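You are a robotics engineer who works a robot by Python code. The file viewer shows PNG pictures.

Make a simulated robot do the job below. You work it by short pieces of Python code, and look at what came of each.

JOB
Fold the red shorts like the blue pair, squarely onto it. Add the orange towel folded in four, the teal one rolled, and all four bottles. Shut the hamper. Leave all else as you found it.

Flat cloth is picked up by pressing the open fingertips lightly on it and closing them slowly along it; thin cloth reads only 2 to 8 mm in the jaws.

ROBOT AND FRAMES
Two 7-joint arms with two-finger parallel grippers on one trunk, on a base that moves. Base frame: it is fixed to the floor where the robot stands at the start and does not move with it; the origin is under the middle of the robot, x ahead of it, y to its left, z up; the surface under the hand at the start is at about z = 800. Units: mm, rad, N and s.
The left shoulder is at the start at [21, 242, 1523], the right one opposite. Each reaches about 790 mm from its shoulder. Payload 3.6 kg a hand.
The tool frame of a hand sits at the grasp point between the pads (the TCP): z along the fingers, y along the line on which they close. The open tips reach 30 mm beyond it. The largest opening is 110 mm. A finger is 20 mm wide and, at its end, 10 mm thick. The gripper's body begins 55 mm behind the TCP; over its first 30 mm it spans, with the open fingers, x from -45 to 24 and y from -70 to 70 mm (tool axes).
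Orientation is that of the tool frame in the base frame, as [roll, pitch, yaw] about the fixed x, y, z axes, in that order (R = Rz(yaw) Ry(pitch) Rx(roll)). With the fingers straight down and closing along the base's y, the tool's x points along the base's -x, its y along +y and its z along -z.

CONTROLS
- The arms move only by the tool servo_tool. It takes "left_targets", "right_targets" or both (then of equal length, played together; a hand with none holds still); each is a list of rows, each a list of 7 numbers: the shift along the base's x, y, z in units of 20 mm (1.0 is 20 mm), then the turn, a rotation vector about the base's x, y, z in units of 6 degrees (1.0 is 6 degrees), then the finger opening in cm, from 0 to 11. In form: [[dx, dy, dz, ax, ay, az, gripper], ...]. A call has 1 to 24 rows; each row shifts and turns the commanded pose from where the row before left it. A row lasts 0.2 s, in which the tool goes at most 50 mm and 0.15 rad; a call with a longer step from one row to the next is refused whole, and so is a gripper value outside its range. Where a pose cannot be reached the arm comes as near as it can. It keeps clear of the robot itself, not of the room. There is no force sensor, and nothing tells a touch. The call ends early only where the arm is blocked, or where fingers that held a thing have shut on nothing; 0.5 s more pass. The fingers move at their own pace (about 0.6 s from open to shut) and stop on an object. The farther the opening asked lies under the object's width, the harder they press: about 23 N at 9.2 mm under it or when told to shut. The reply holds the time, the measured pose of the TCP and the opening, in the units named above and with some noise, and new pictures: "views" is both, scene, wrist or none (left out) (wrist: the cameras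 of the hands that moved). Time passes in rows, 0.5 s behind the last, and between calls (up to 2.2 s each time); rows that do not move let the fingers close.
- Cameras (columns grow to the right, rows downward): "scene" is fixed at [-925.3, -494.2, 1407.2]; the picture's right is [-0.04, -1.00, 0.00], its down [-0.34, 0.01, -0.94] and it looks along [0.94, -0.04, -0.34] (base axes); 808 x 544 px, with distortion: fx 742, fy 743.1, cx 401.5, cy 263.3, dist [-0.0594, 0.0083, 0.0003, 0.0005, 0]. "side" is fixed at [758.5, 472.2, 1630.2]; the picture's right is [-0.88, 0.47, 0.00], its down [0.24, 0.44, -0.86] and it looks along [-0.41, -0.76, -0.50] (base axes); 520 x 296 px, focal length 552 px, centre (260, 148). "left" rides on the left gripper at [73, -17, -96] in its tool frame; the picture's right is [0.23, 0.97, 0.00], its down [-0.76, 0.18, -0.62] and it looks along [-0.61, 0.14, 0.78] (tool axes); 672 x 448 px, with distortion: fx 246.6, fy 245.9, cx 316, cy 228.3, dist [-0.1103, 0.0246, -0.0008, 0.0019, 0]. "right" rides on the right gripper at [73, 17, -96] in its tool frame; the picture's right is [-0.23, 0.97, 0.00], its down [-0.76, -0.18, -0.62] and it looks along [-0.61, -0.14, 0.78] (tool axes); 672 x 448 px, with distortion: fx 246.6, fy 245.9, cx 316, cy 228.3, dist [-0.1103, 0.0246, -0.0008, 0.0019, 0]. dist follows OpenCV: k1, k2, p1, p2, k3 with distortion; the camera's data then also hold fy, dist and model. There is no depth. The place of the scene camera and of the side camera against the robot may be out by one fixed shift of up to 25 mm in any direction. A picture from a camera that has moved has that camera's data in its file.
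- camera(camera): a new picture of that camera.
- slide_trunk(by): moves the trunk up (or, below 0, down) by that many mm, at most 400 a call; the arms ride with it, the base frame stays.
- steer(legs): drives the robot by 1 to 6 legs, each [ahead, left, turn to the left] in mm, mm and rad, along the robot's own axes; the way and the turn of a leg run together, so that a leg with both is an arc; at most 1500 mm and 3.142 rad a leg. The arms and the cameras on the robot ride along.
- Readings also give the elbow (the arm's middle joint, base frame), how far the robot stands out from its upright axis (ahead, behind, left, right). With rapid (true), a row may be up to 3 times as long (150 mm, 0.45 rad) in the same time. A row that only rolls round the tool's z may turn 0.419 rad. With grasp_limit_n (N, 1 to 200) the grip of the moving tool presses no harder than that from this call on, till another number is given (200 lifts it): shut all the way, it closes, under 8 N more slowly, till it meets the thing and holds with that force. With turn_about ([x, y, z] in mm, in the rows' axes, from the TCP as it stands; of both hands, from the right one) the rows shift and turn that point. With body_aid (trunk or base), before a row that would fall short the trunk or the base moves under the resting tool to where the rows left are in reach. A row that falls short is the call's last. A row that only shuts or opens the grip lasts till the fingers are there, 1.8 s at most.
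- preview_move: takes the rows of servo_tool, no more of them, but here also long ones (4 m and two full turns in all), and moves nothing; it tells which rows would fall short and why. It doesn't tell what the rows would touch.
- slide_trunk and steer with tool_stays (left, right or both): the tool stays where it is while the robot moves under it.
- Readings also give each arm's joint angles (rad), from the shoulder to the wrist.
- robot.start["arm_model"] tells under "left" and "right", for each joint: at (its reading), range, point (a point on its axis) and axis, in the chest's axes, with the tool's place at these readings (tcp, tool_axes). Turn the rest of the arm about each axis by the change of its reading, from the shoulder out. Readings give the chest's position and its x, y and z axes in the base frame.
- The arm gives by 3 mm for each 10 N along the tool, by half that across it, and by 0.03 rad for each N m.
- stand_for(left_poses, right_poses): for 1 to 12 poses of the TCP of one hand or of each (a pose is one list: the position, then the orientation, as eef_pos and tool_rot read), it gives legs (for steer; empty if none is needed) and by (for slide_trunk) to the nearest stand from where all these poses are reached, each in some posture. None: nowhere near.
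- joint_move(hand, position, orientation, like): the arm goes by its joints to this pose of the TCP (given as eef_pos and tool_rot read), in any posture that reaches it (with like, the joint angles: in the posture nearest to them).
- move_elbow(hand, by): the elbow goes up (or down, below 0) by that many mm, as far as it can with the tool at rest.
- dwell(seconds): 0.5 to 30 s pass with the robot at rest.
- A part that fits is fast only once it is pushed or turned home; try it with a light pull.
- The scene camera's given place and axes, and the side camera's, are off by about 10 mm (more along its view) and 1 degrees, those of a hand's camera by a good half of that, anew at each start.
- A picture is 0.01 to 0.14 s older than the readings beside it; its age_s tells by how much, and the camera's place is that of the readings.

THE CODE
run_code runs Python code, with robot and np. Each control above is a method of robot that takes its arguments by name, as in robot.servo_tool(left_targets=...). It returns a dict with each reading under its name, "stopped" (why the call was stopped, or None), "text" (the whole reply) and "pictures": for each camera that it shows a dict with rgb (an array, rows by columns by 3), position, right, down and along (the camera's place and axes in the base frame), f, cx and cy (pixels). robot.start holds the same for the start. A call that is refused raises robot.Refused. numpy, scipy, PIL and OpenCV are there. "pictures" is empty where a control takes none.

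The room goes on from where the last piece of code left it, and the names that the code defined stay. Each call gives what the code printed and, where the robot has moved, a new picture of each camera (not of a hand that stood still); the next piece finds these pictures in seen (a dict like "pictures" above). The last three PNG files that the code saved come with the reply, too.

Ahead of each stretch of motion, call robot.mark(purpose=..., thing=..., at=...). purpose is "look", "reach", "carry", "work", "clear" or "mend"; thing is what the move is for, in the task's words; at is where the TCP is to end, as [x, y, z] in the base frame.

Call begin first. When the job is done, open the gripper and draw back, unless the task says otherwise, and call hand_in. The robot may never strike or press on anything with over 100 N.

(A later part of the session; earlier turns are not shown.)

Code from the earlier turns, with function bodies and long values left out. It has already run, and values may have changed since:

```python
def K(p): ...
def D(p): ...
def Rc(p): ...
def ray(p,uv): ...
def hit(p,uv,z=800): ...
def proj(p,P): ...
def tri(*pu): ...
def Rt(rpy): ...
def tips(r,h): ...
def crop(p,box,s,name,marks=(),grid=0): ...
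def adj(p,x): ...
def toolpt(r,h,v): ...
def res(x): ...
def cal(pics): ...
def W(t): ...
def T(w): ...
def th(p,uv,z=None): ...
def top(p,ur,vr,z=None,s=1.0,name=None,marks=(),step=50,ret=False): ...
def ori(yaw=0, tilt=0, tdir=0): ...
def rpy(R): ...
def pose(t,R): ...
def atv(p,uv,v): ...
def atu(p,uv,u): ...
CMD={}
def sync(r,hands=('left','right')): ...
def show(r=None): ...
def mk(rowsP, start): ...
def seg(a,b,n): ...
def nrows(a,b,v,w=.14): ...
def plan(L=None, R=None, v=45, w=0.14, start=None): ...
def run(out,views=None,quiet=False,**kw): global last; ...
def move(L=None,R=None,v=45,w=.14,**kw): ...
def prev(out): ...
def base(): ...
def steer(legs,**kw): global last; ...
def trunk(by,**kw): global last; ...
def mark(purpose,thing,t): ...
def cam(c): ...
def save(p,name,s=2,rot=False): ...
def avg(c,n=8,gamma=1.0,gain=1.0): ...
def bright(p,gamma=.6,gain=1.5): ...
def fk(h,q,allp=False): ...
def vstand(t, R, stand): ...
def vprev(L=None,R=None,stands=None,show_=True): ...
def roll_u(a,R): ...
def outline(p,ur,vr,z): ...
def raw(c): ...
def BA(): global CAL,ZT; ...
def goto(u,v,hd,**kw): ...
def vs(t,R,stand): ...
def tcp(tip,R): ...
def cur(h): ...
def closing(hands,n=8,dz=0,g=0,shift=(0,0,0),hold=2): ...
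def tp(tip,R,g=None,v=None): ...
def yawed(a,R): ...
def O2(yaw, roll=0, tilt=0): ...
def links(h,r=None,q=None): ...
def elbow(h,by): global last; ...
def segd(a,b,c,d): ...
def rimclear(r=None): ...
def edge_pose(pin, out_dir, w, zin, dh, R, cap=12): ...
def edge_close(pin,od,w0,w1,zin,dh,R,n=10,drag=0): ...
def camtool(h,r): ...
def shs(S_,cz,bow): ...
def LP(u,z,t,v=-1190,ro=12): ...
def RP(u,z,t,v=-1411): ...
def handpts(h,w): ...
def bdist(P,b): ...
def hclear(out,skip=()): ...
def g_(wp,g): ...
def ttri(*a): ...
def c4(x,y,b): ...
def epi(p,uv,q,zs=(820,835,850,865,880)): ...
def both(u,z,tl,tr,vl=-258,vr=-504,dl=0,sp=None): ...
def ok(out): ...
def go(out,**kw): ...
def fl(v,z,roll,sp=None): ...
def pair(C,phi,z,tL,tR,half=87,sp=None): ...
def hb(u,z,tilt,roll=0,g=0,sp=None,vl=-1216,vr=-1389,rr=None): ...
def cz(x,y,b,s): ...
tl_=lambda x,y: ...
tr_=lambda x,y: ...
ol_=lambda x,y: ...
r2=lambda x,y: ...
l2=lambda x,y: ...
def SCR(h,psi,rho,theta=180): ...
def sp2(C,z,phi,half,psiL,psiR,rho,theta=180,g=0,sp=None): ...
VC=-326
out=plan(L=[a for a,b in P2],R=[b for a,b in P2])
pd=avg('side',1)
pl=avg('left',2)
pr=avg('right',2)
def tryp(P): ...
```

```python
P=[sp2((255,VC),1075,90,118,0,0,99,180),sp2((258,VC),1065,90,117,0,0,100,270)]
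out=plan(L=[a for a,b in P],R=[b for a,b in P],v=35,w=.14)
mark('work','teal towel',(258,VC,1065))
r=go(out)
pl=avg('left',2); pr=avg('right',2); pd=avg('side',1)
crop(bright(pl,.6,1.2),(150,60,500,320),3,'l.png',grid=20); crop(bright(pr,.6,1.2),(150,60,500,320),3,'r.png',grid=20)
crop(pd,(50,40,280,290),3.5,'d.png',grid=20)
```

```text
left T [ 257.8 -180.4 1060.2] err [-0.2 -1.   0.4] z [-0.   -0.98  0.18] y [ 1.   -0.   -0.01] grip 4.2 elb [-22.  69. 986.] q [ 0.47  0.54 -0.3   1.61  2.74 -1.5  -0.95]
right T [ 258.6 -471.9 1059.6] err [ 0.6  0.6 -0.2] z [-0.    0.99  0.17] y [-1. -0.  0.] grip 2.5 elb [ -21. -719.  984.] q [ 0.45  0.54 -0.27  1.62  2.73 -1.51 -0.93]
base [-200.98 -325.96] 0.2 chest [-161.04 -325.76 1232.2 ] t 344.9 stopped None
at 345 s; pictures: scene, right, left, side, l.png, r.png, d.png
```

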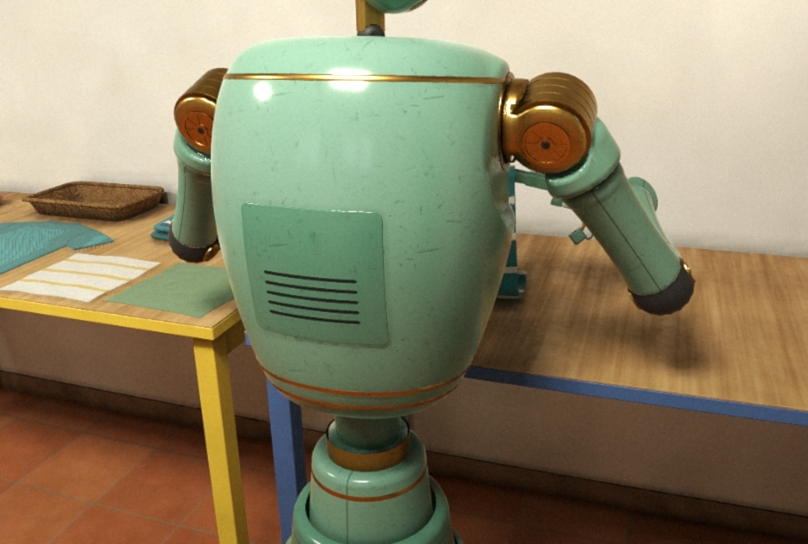

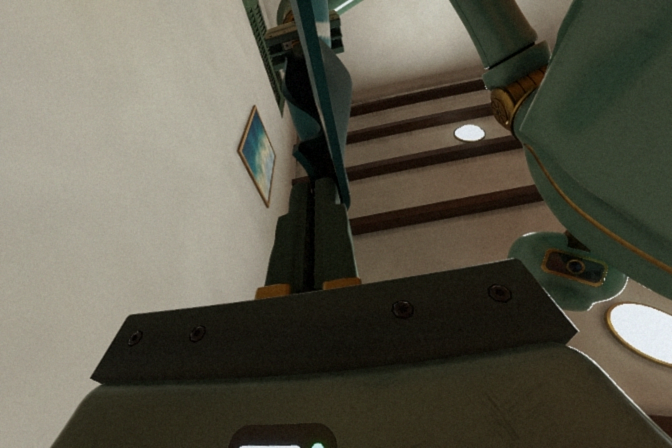

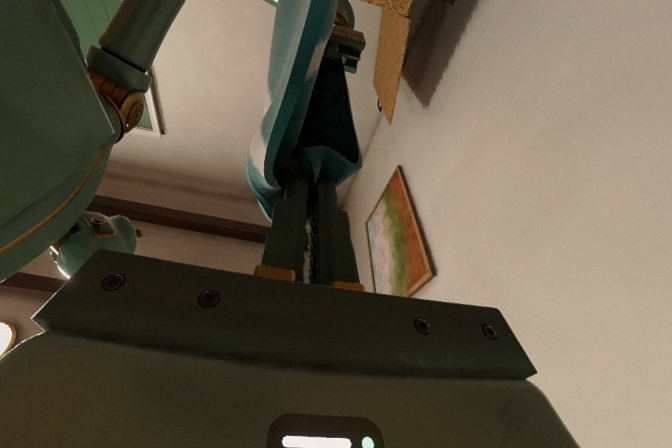

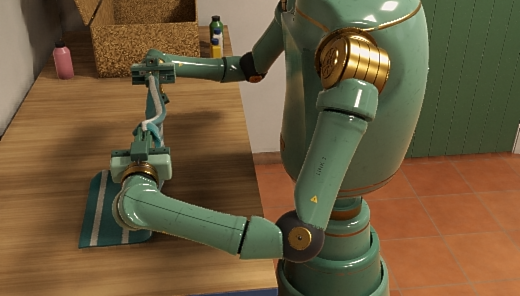

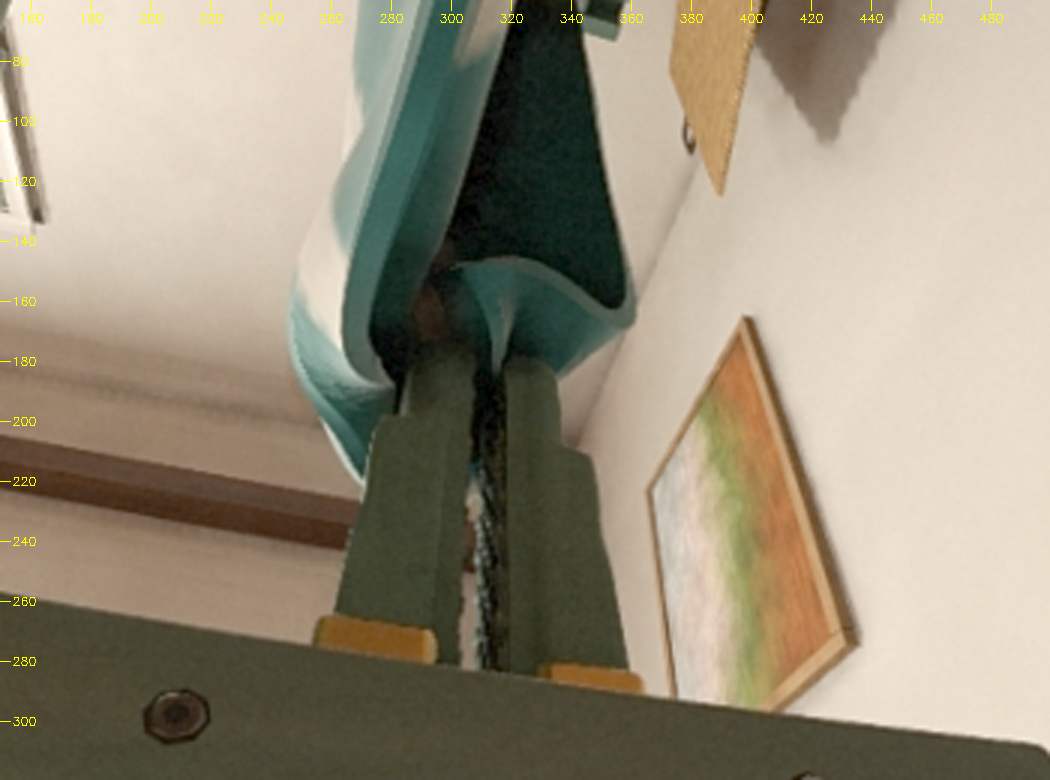

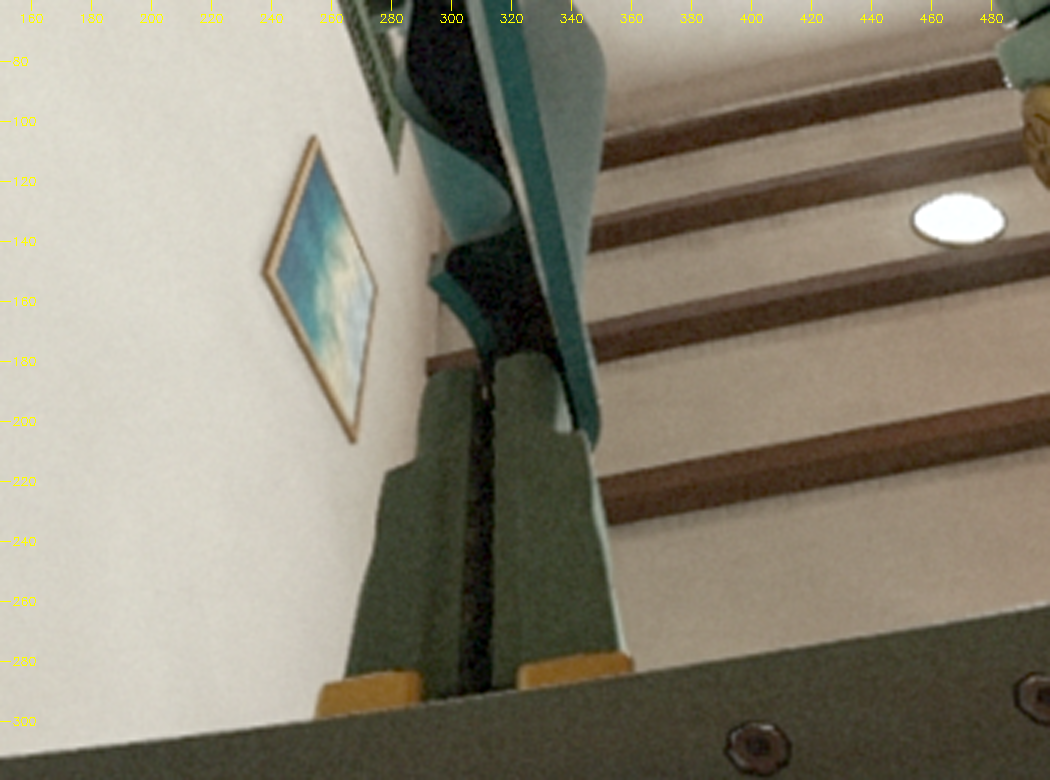

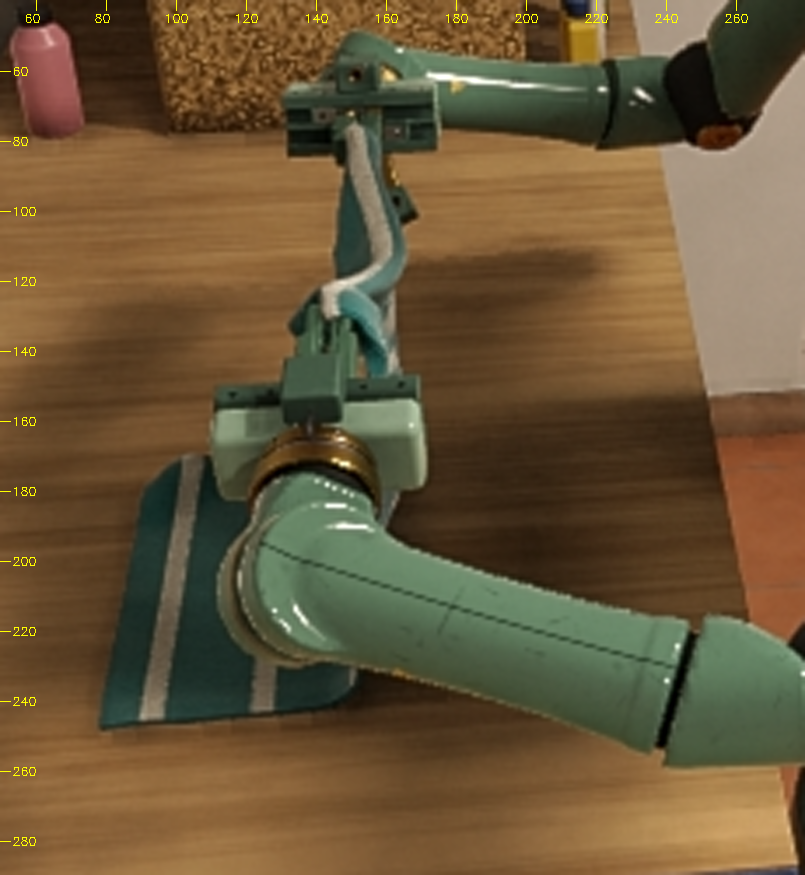

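```python
P=[sp2((258,VC),1062,90,122,0,0,101,285),sp2((260,VC),1050,90,122,0,0,102,360)]
out=plan(L=[a for a,b in P],R=[b for a,b in P],v=35,w=.16)
r=go(out)
def hc(box=(150,60,500,320),s=3,sbox=(50,40,280,290)):
    global pl,pr,pd
    pl=avg('left',2); pr=avg('right',2); pd=avg('side',1)
    crop(bright(pl,.6,1.2),box,s,'l.png',grid=20); crop(bright(pr,.6,1.2),box,s,'r.png',grid=20)
    crop(pd,sbox,3.5,'d.png',grid=20)
hc()
```

```text
left T [ 260.3 -175.9 1043.8] err [ 0.3 -1.2  0. ] z [-0.   -0.98  0.21] y [-0.   -0.21 -0.98] grip 4.2 elb [-25.  56. 977.] q [ 0.45  0.48 -0.26  1.54  2.76 -1.59  0.61]
right T [ 260.5 -477.5 1043.2] err [ 0.5 -0.2 -0.6] z [0.   0.98 0.21] y [ 0.01 -0.21  0.98] grip 2.5 elb [ -25. -711.  977.] q [ 0.43  0.5  -0.25  1.55  2.77 -1.57  0.6 ]
base [-200.98 -325.96] 0.2 chest [-161.08 -326.21 1232.3 ] t 348.0 stopped None
at 349 s; pictures: scene, right, left, side, l.png, r.png, d.png
```

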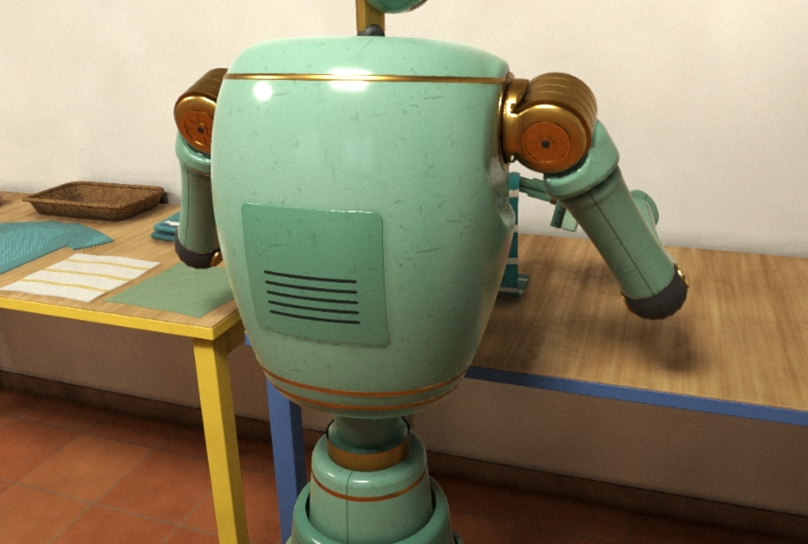

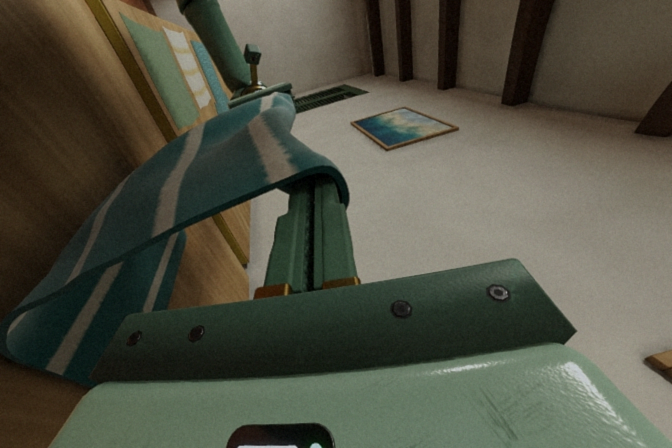

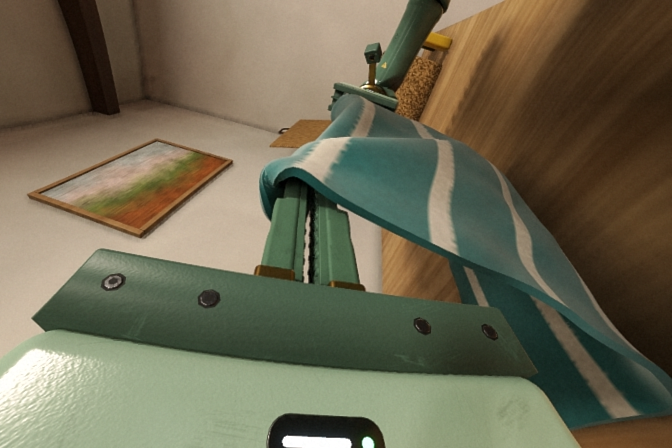

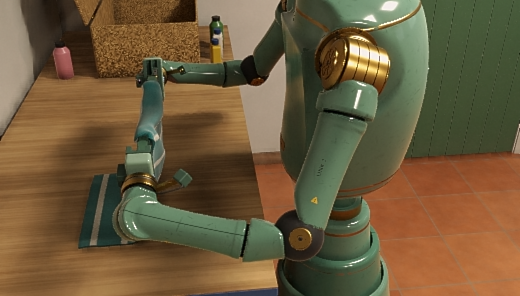

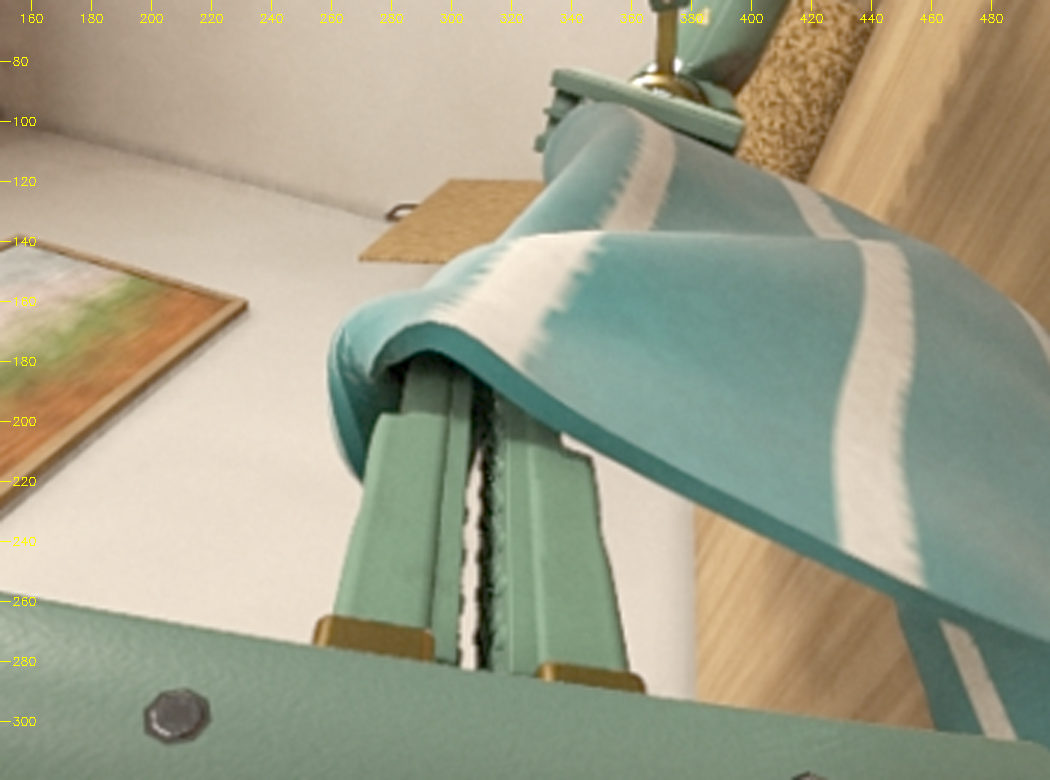

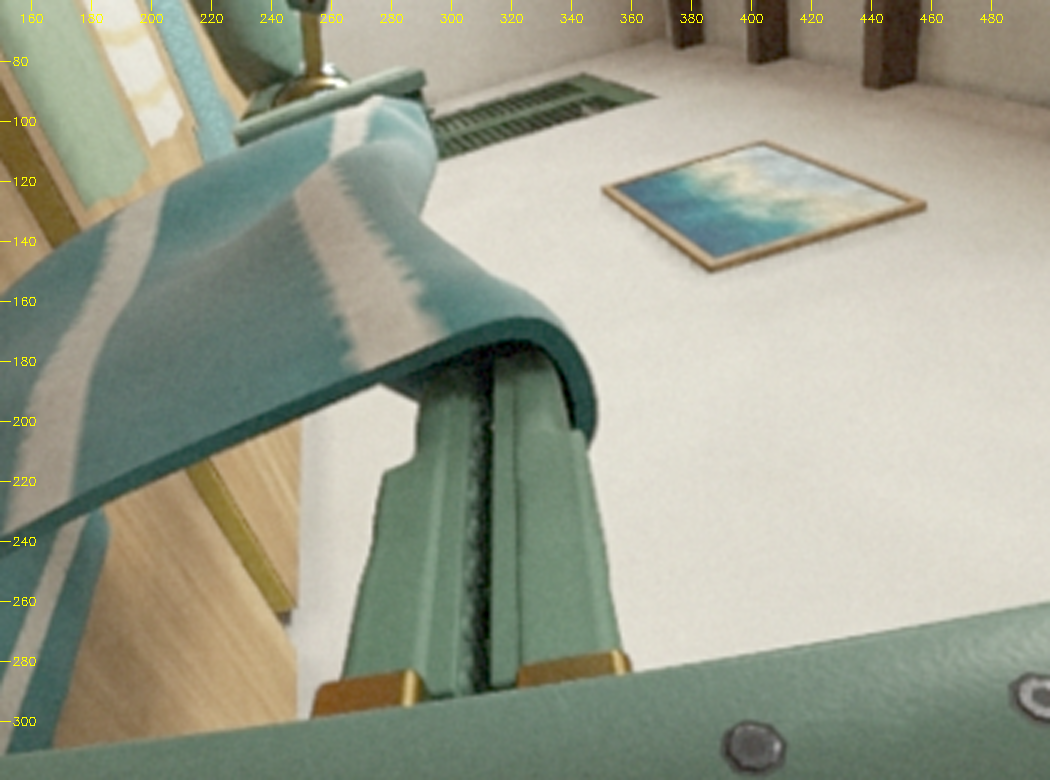

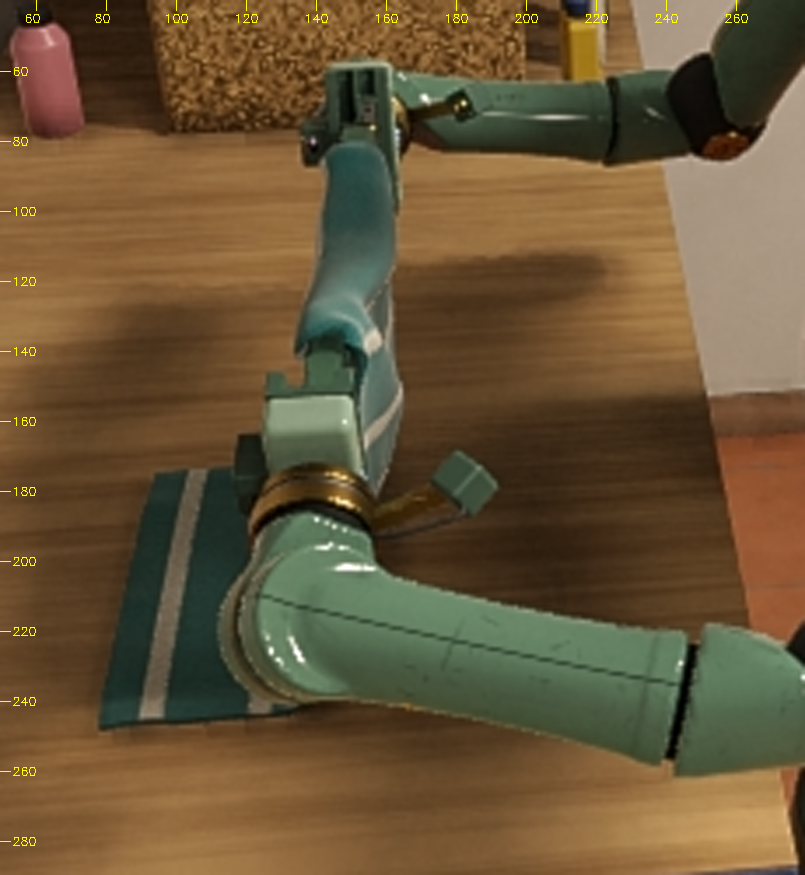

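```python
P=[sp2((238,VC),1020,90,121,0,0,102,410),sp2((205,VC),988,90,121,0,0,100,465)]
out=plan(L=[a for a,b in P],R=[b for a,b in P],v=35,w=.16)
mark('work','teal towel',(205,VC,988))
r=go(out); hc()
```

```text
left T [ 204.6 -176.4  983.5] err [-0.4 -1.   0.7] z [ 0.   -0.99  0.17] y [-0.97  0.04  0.26] grip 4.2 elb [-79.  75. 968.] q [ 0.26  0.56 -0.3   1.62  2.77 -1.53  2.26]
right T [ 204.6 -476.2  982.5] err [-0.4  0.3 -0.3] z [-0.    0.99  0.17] y [ 0.96  0.05 -0.26] grip 2.5 elb [ -78. -725.  967.] q [ 0.23  0.56 -0.27  1.63  2.77 -1.55  2.27]
base [-200.98 -325.96] 0.2 chest [-161.09 -325.89 1231.9 ] t 352.0 stopped None
at 353 s; pictures: scene, right, left, side, l.png, r.png, d.png
```

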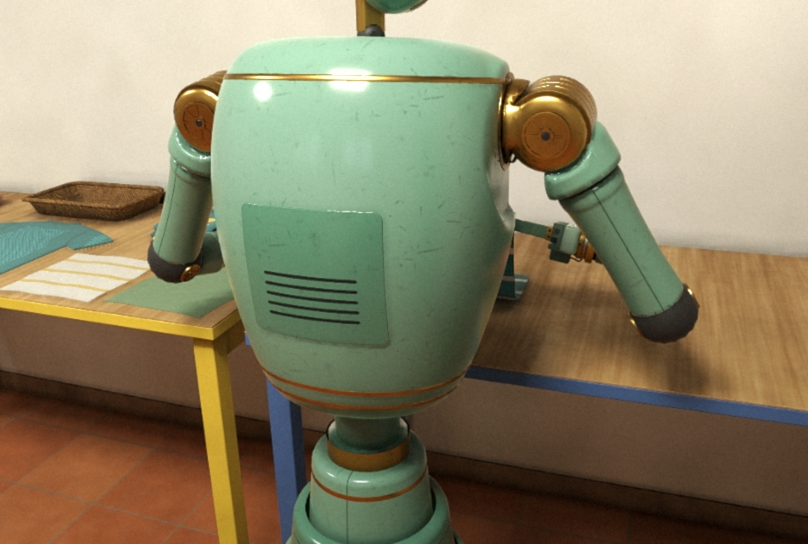

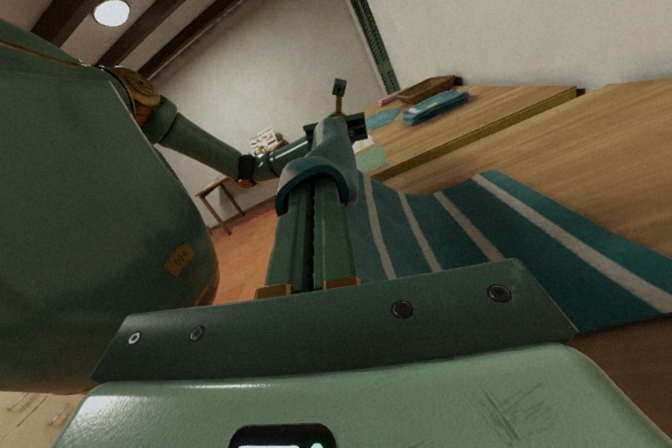

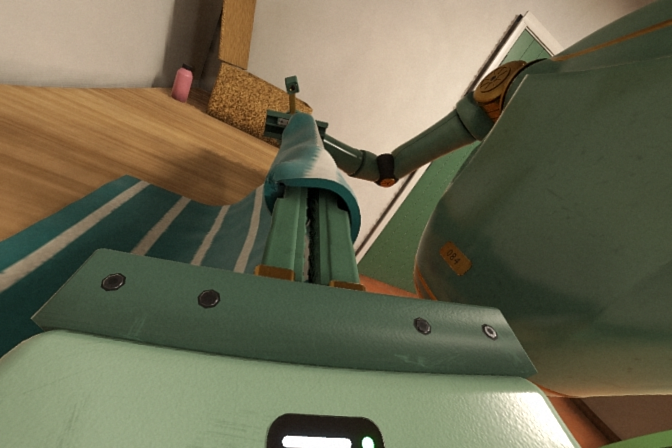

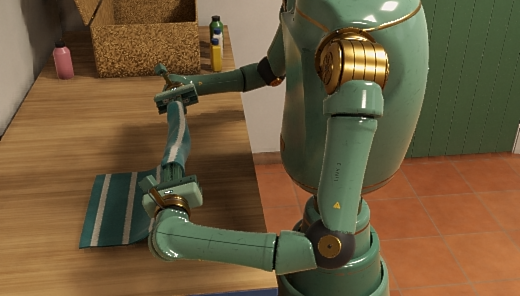

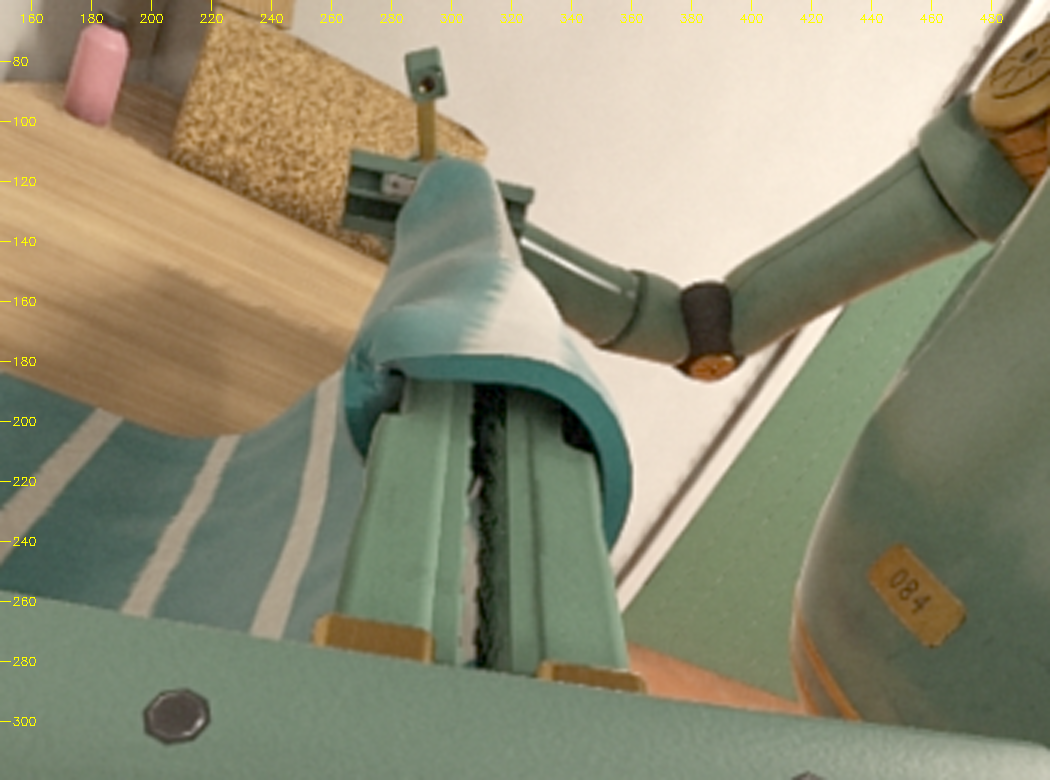

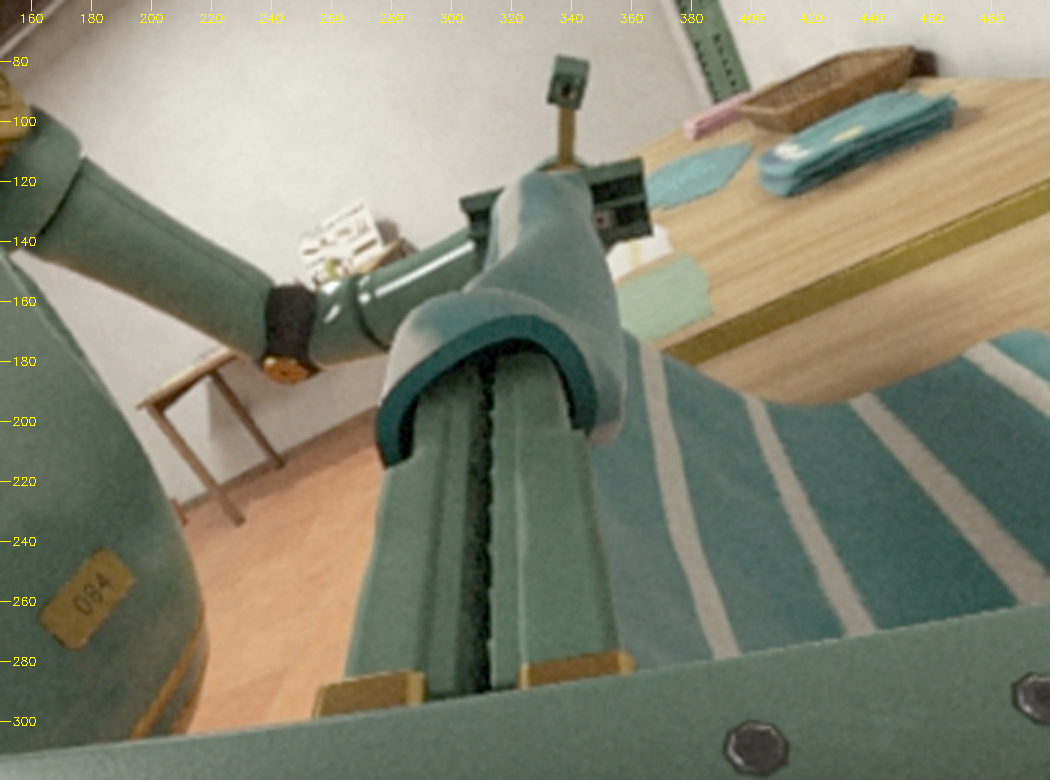

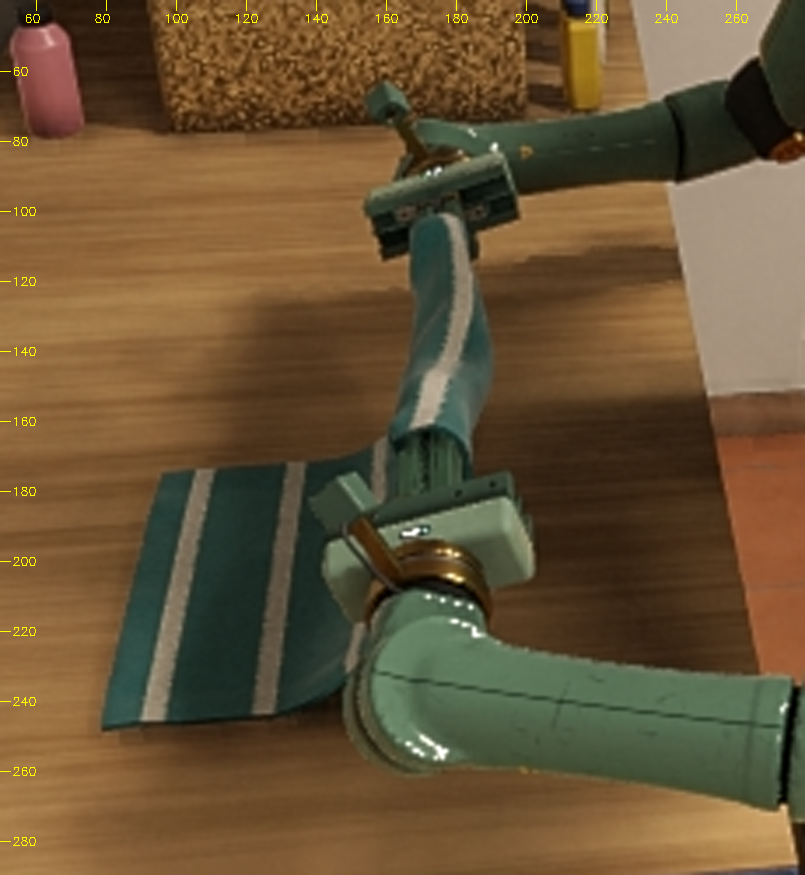

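```python
P=[sp2((150,VC),905,91,121,0,0,92,480),sp2((112,VC),850,92,122,0,0,80,490),sp2((108,VC),833,92,122,0,0,75,490,sp=12)]
out=plan(L=[a for a,b in P],R=[b for a,b in P],v=30,w=.14)
def minz(out):
    for h,o in out.items():
        print(h,[int(T(p+handpts(h,max(g,8))@R.T)[:,2].min()) for p,R,g in o])
minz(out); r=prev(out)
```

```text
left [889, 876, 862, 849, 837, 823, 809, 805, 801]
right [890, 876, 862, 849, 837, 823, 809, 805, 801]
every row is in reach
at 353 s; pictures: scene, side
```

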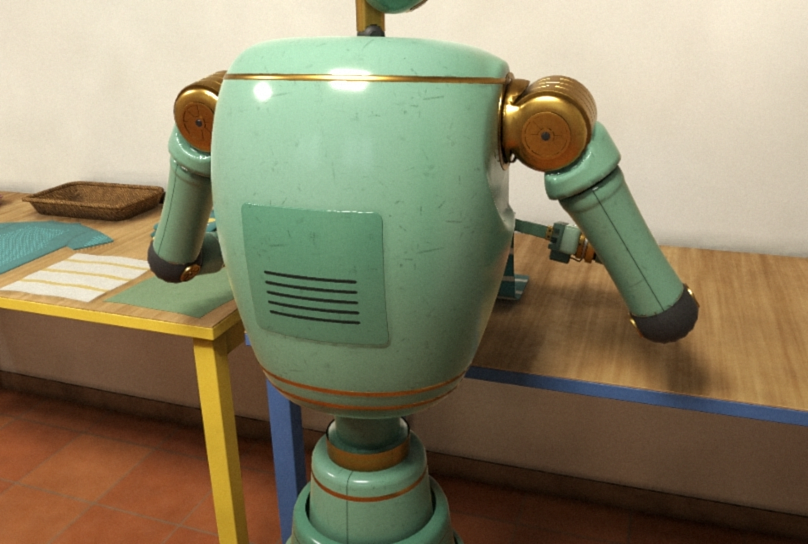

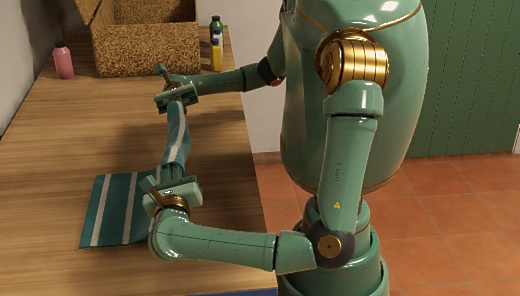

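```python
P=[sp2((150,VC),905,91,121,0,0,92,478),sp2((112,VC),852,92,122,0,0,80,486),sp2((108,VC),834,92,122,0,0,72,486,sp=10)]
out=plan(L=[a for a,b in P],R=[b for a,b in P],v=30,w=.14)
minz(out); mark('work','teal towel',(108,VC,834))
r=go(out); hc(sbox=(60,100,300,296))
```

```text
left [889, 876, 862, 849, 840, 826, 814, 811, 809]
right [890, 876, 862, 849, 840, 826, 814, 811, 809]
left T [ 103.2 -176.7  843.2] err [-0.5 -1.2 -0.1] z [-0.01 -0.95 -0.31] y [-0.81 -0.18  0.56] grip 4.2 elb [-146.  118.  991.] q [-0.01  0.75 -0.45  1.8   2.28 -1.23  2.46]
right T [ 111.4 -476.2  842.7] err [-0.9  0.2 -0.6] z [-0.01  0.95 -0.31] y [ 0.81 -0.18 -0.56] grip 2.5 elb [-141. -767.  989.] q [-0.01  0.73 -0.42  1.78  2.28 -1.25  2.47]
base [-200.98 -325.96] 0.2 chest [-161.5  -325.94 1232.3 ] t 354.7 stopped None
at 355 s; pictures: scene, right, left, side, l.png, r.png, d.png
```

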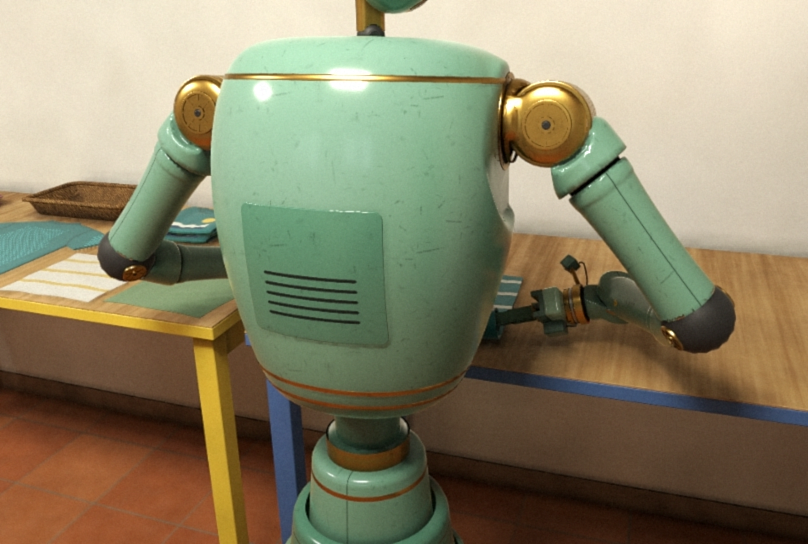

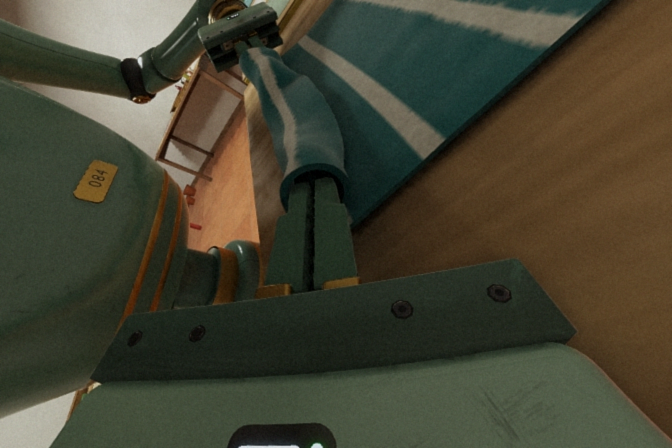

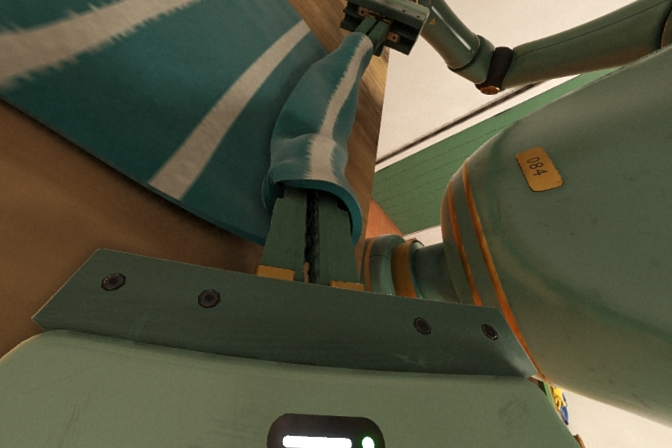

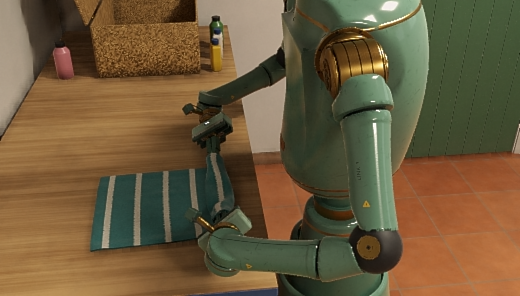

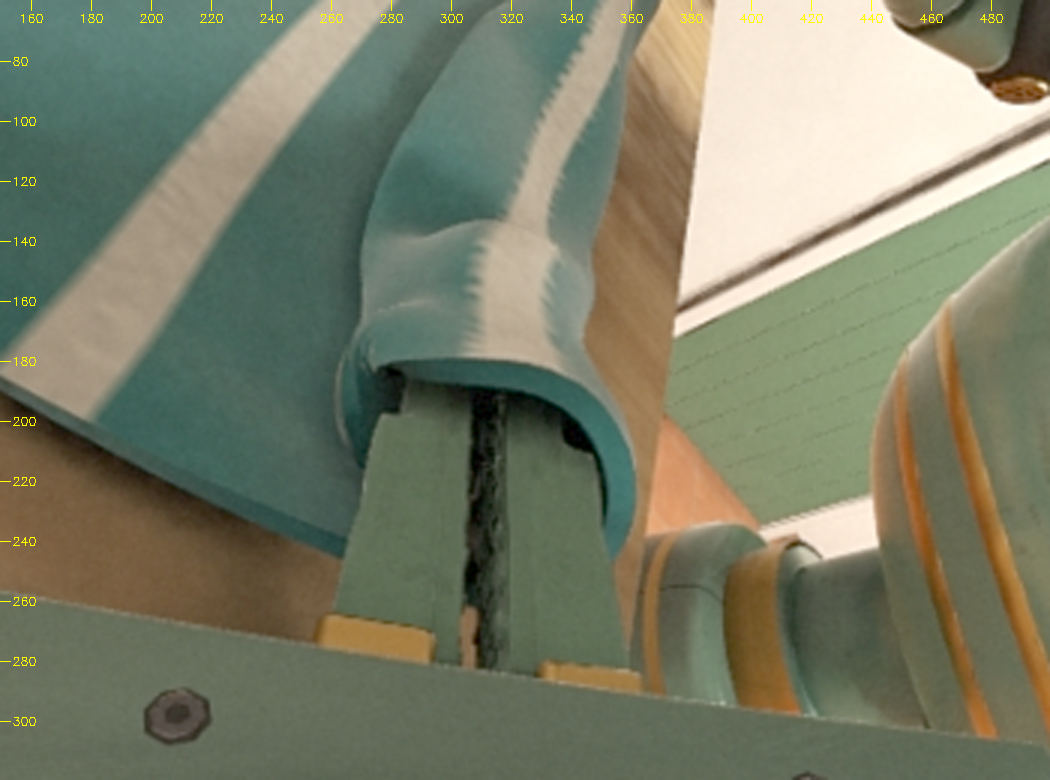

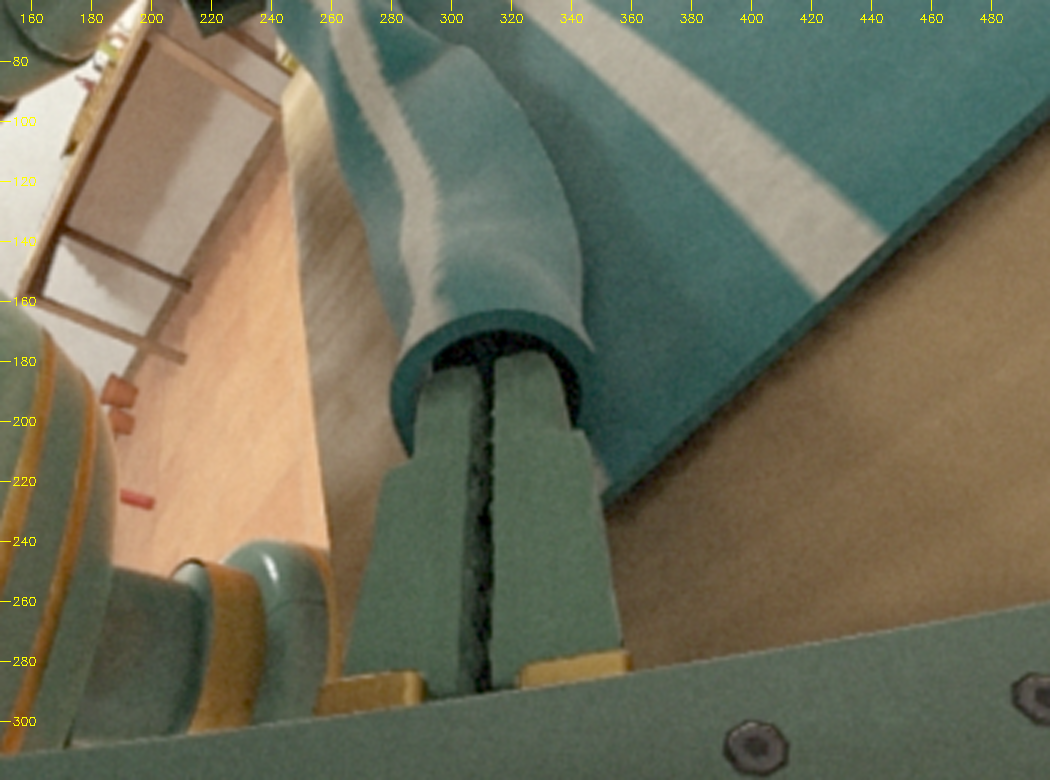

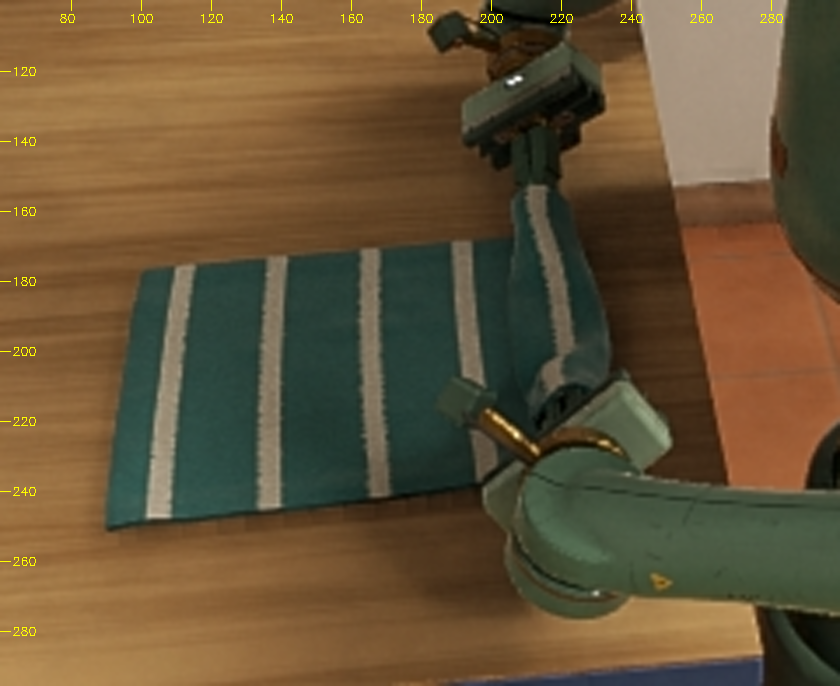

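```python
P=[sp2((108,VC),833,92,123,0,0,72,486,g=12),sp2((108,VC),833,92,124,0,0,72,486,g=12),sp2((108,VC),835,92,150,0,0,72,480,g=12,sp=9),sp2((108,VC),845,92,180,0,0,72,465,g=12,sp=20)]
out=plan(L=[a for a,b in P],R=[b for a,b in P],v=30,w=.14)
print([round(o[2],1) for o in out['left']], CMD['left'][2])
minz(out); mark('clear','teal towel',(108,VC,845))
r=go(out); hc(box=(130,0,520,300),s=2.7,sbox=(60,100,300,296))
```

```text
[12.0, 12.0, 12.0, 12.0, 12.0, 12.0, 12.0] 0.0
left [808, 808, 810, 812, 813, 818, 824]
right [808, 808, 810, 812, 813, 818, 824]
left T [ 101.2 -118.9  854.5] err [-0.5 -1.3  0.2] z [-0.   -0.95 -0.31] y [-0.97 -0.08  0.25] grip 12.0 elb [-164.  134. 1006.] q [-0.1   0.8  -0.27  1.77  2.42 -1.4   2.09]
right T [ 113.7 -534.7  854.6] err [-0.6 -0.2  0.3] z [ 0.    0.95 -0.31] y [ 0.97 -0.08 -0.24] grip 12.0 elb [-155. -781. 1001.] q [-0.08  0.78 -0.24  1.74  2.42 -1.44  2.11]
base [-200.98 -325.96] 0.2 chest [-161.15 -326.02 1231.8 ] t 356.8 stopped None
at 357 s; pictures: scene, right, left, side, l.png, r.png, d.png
```

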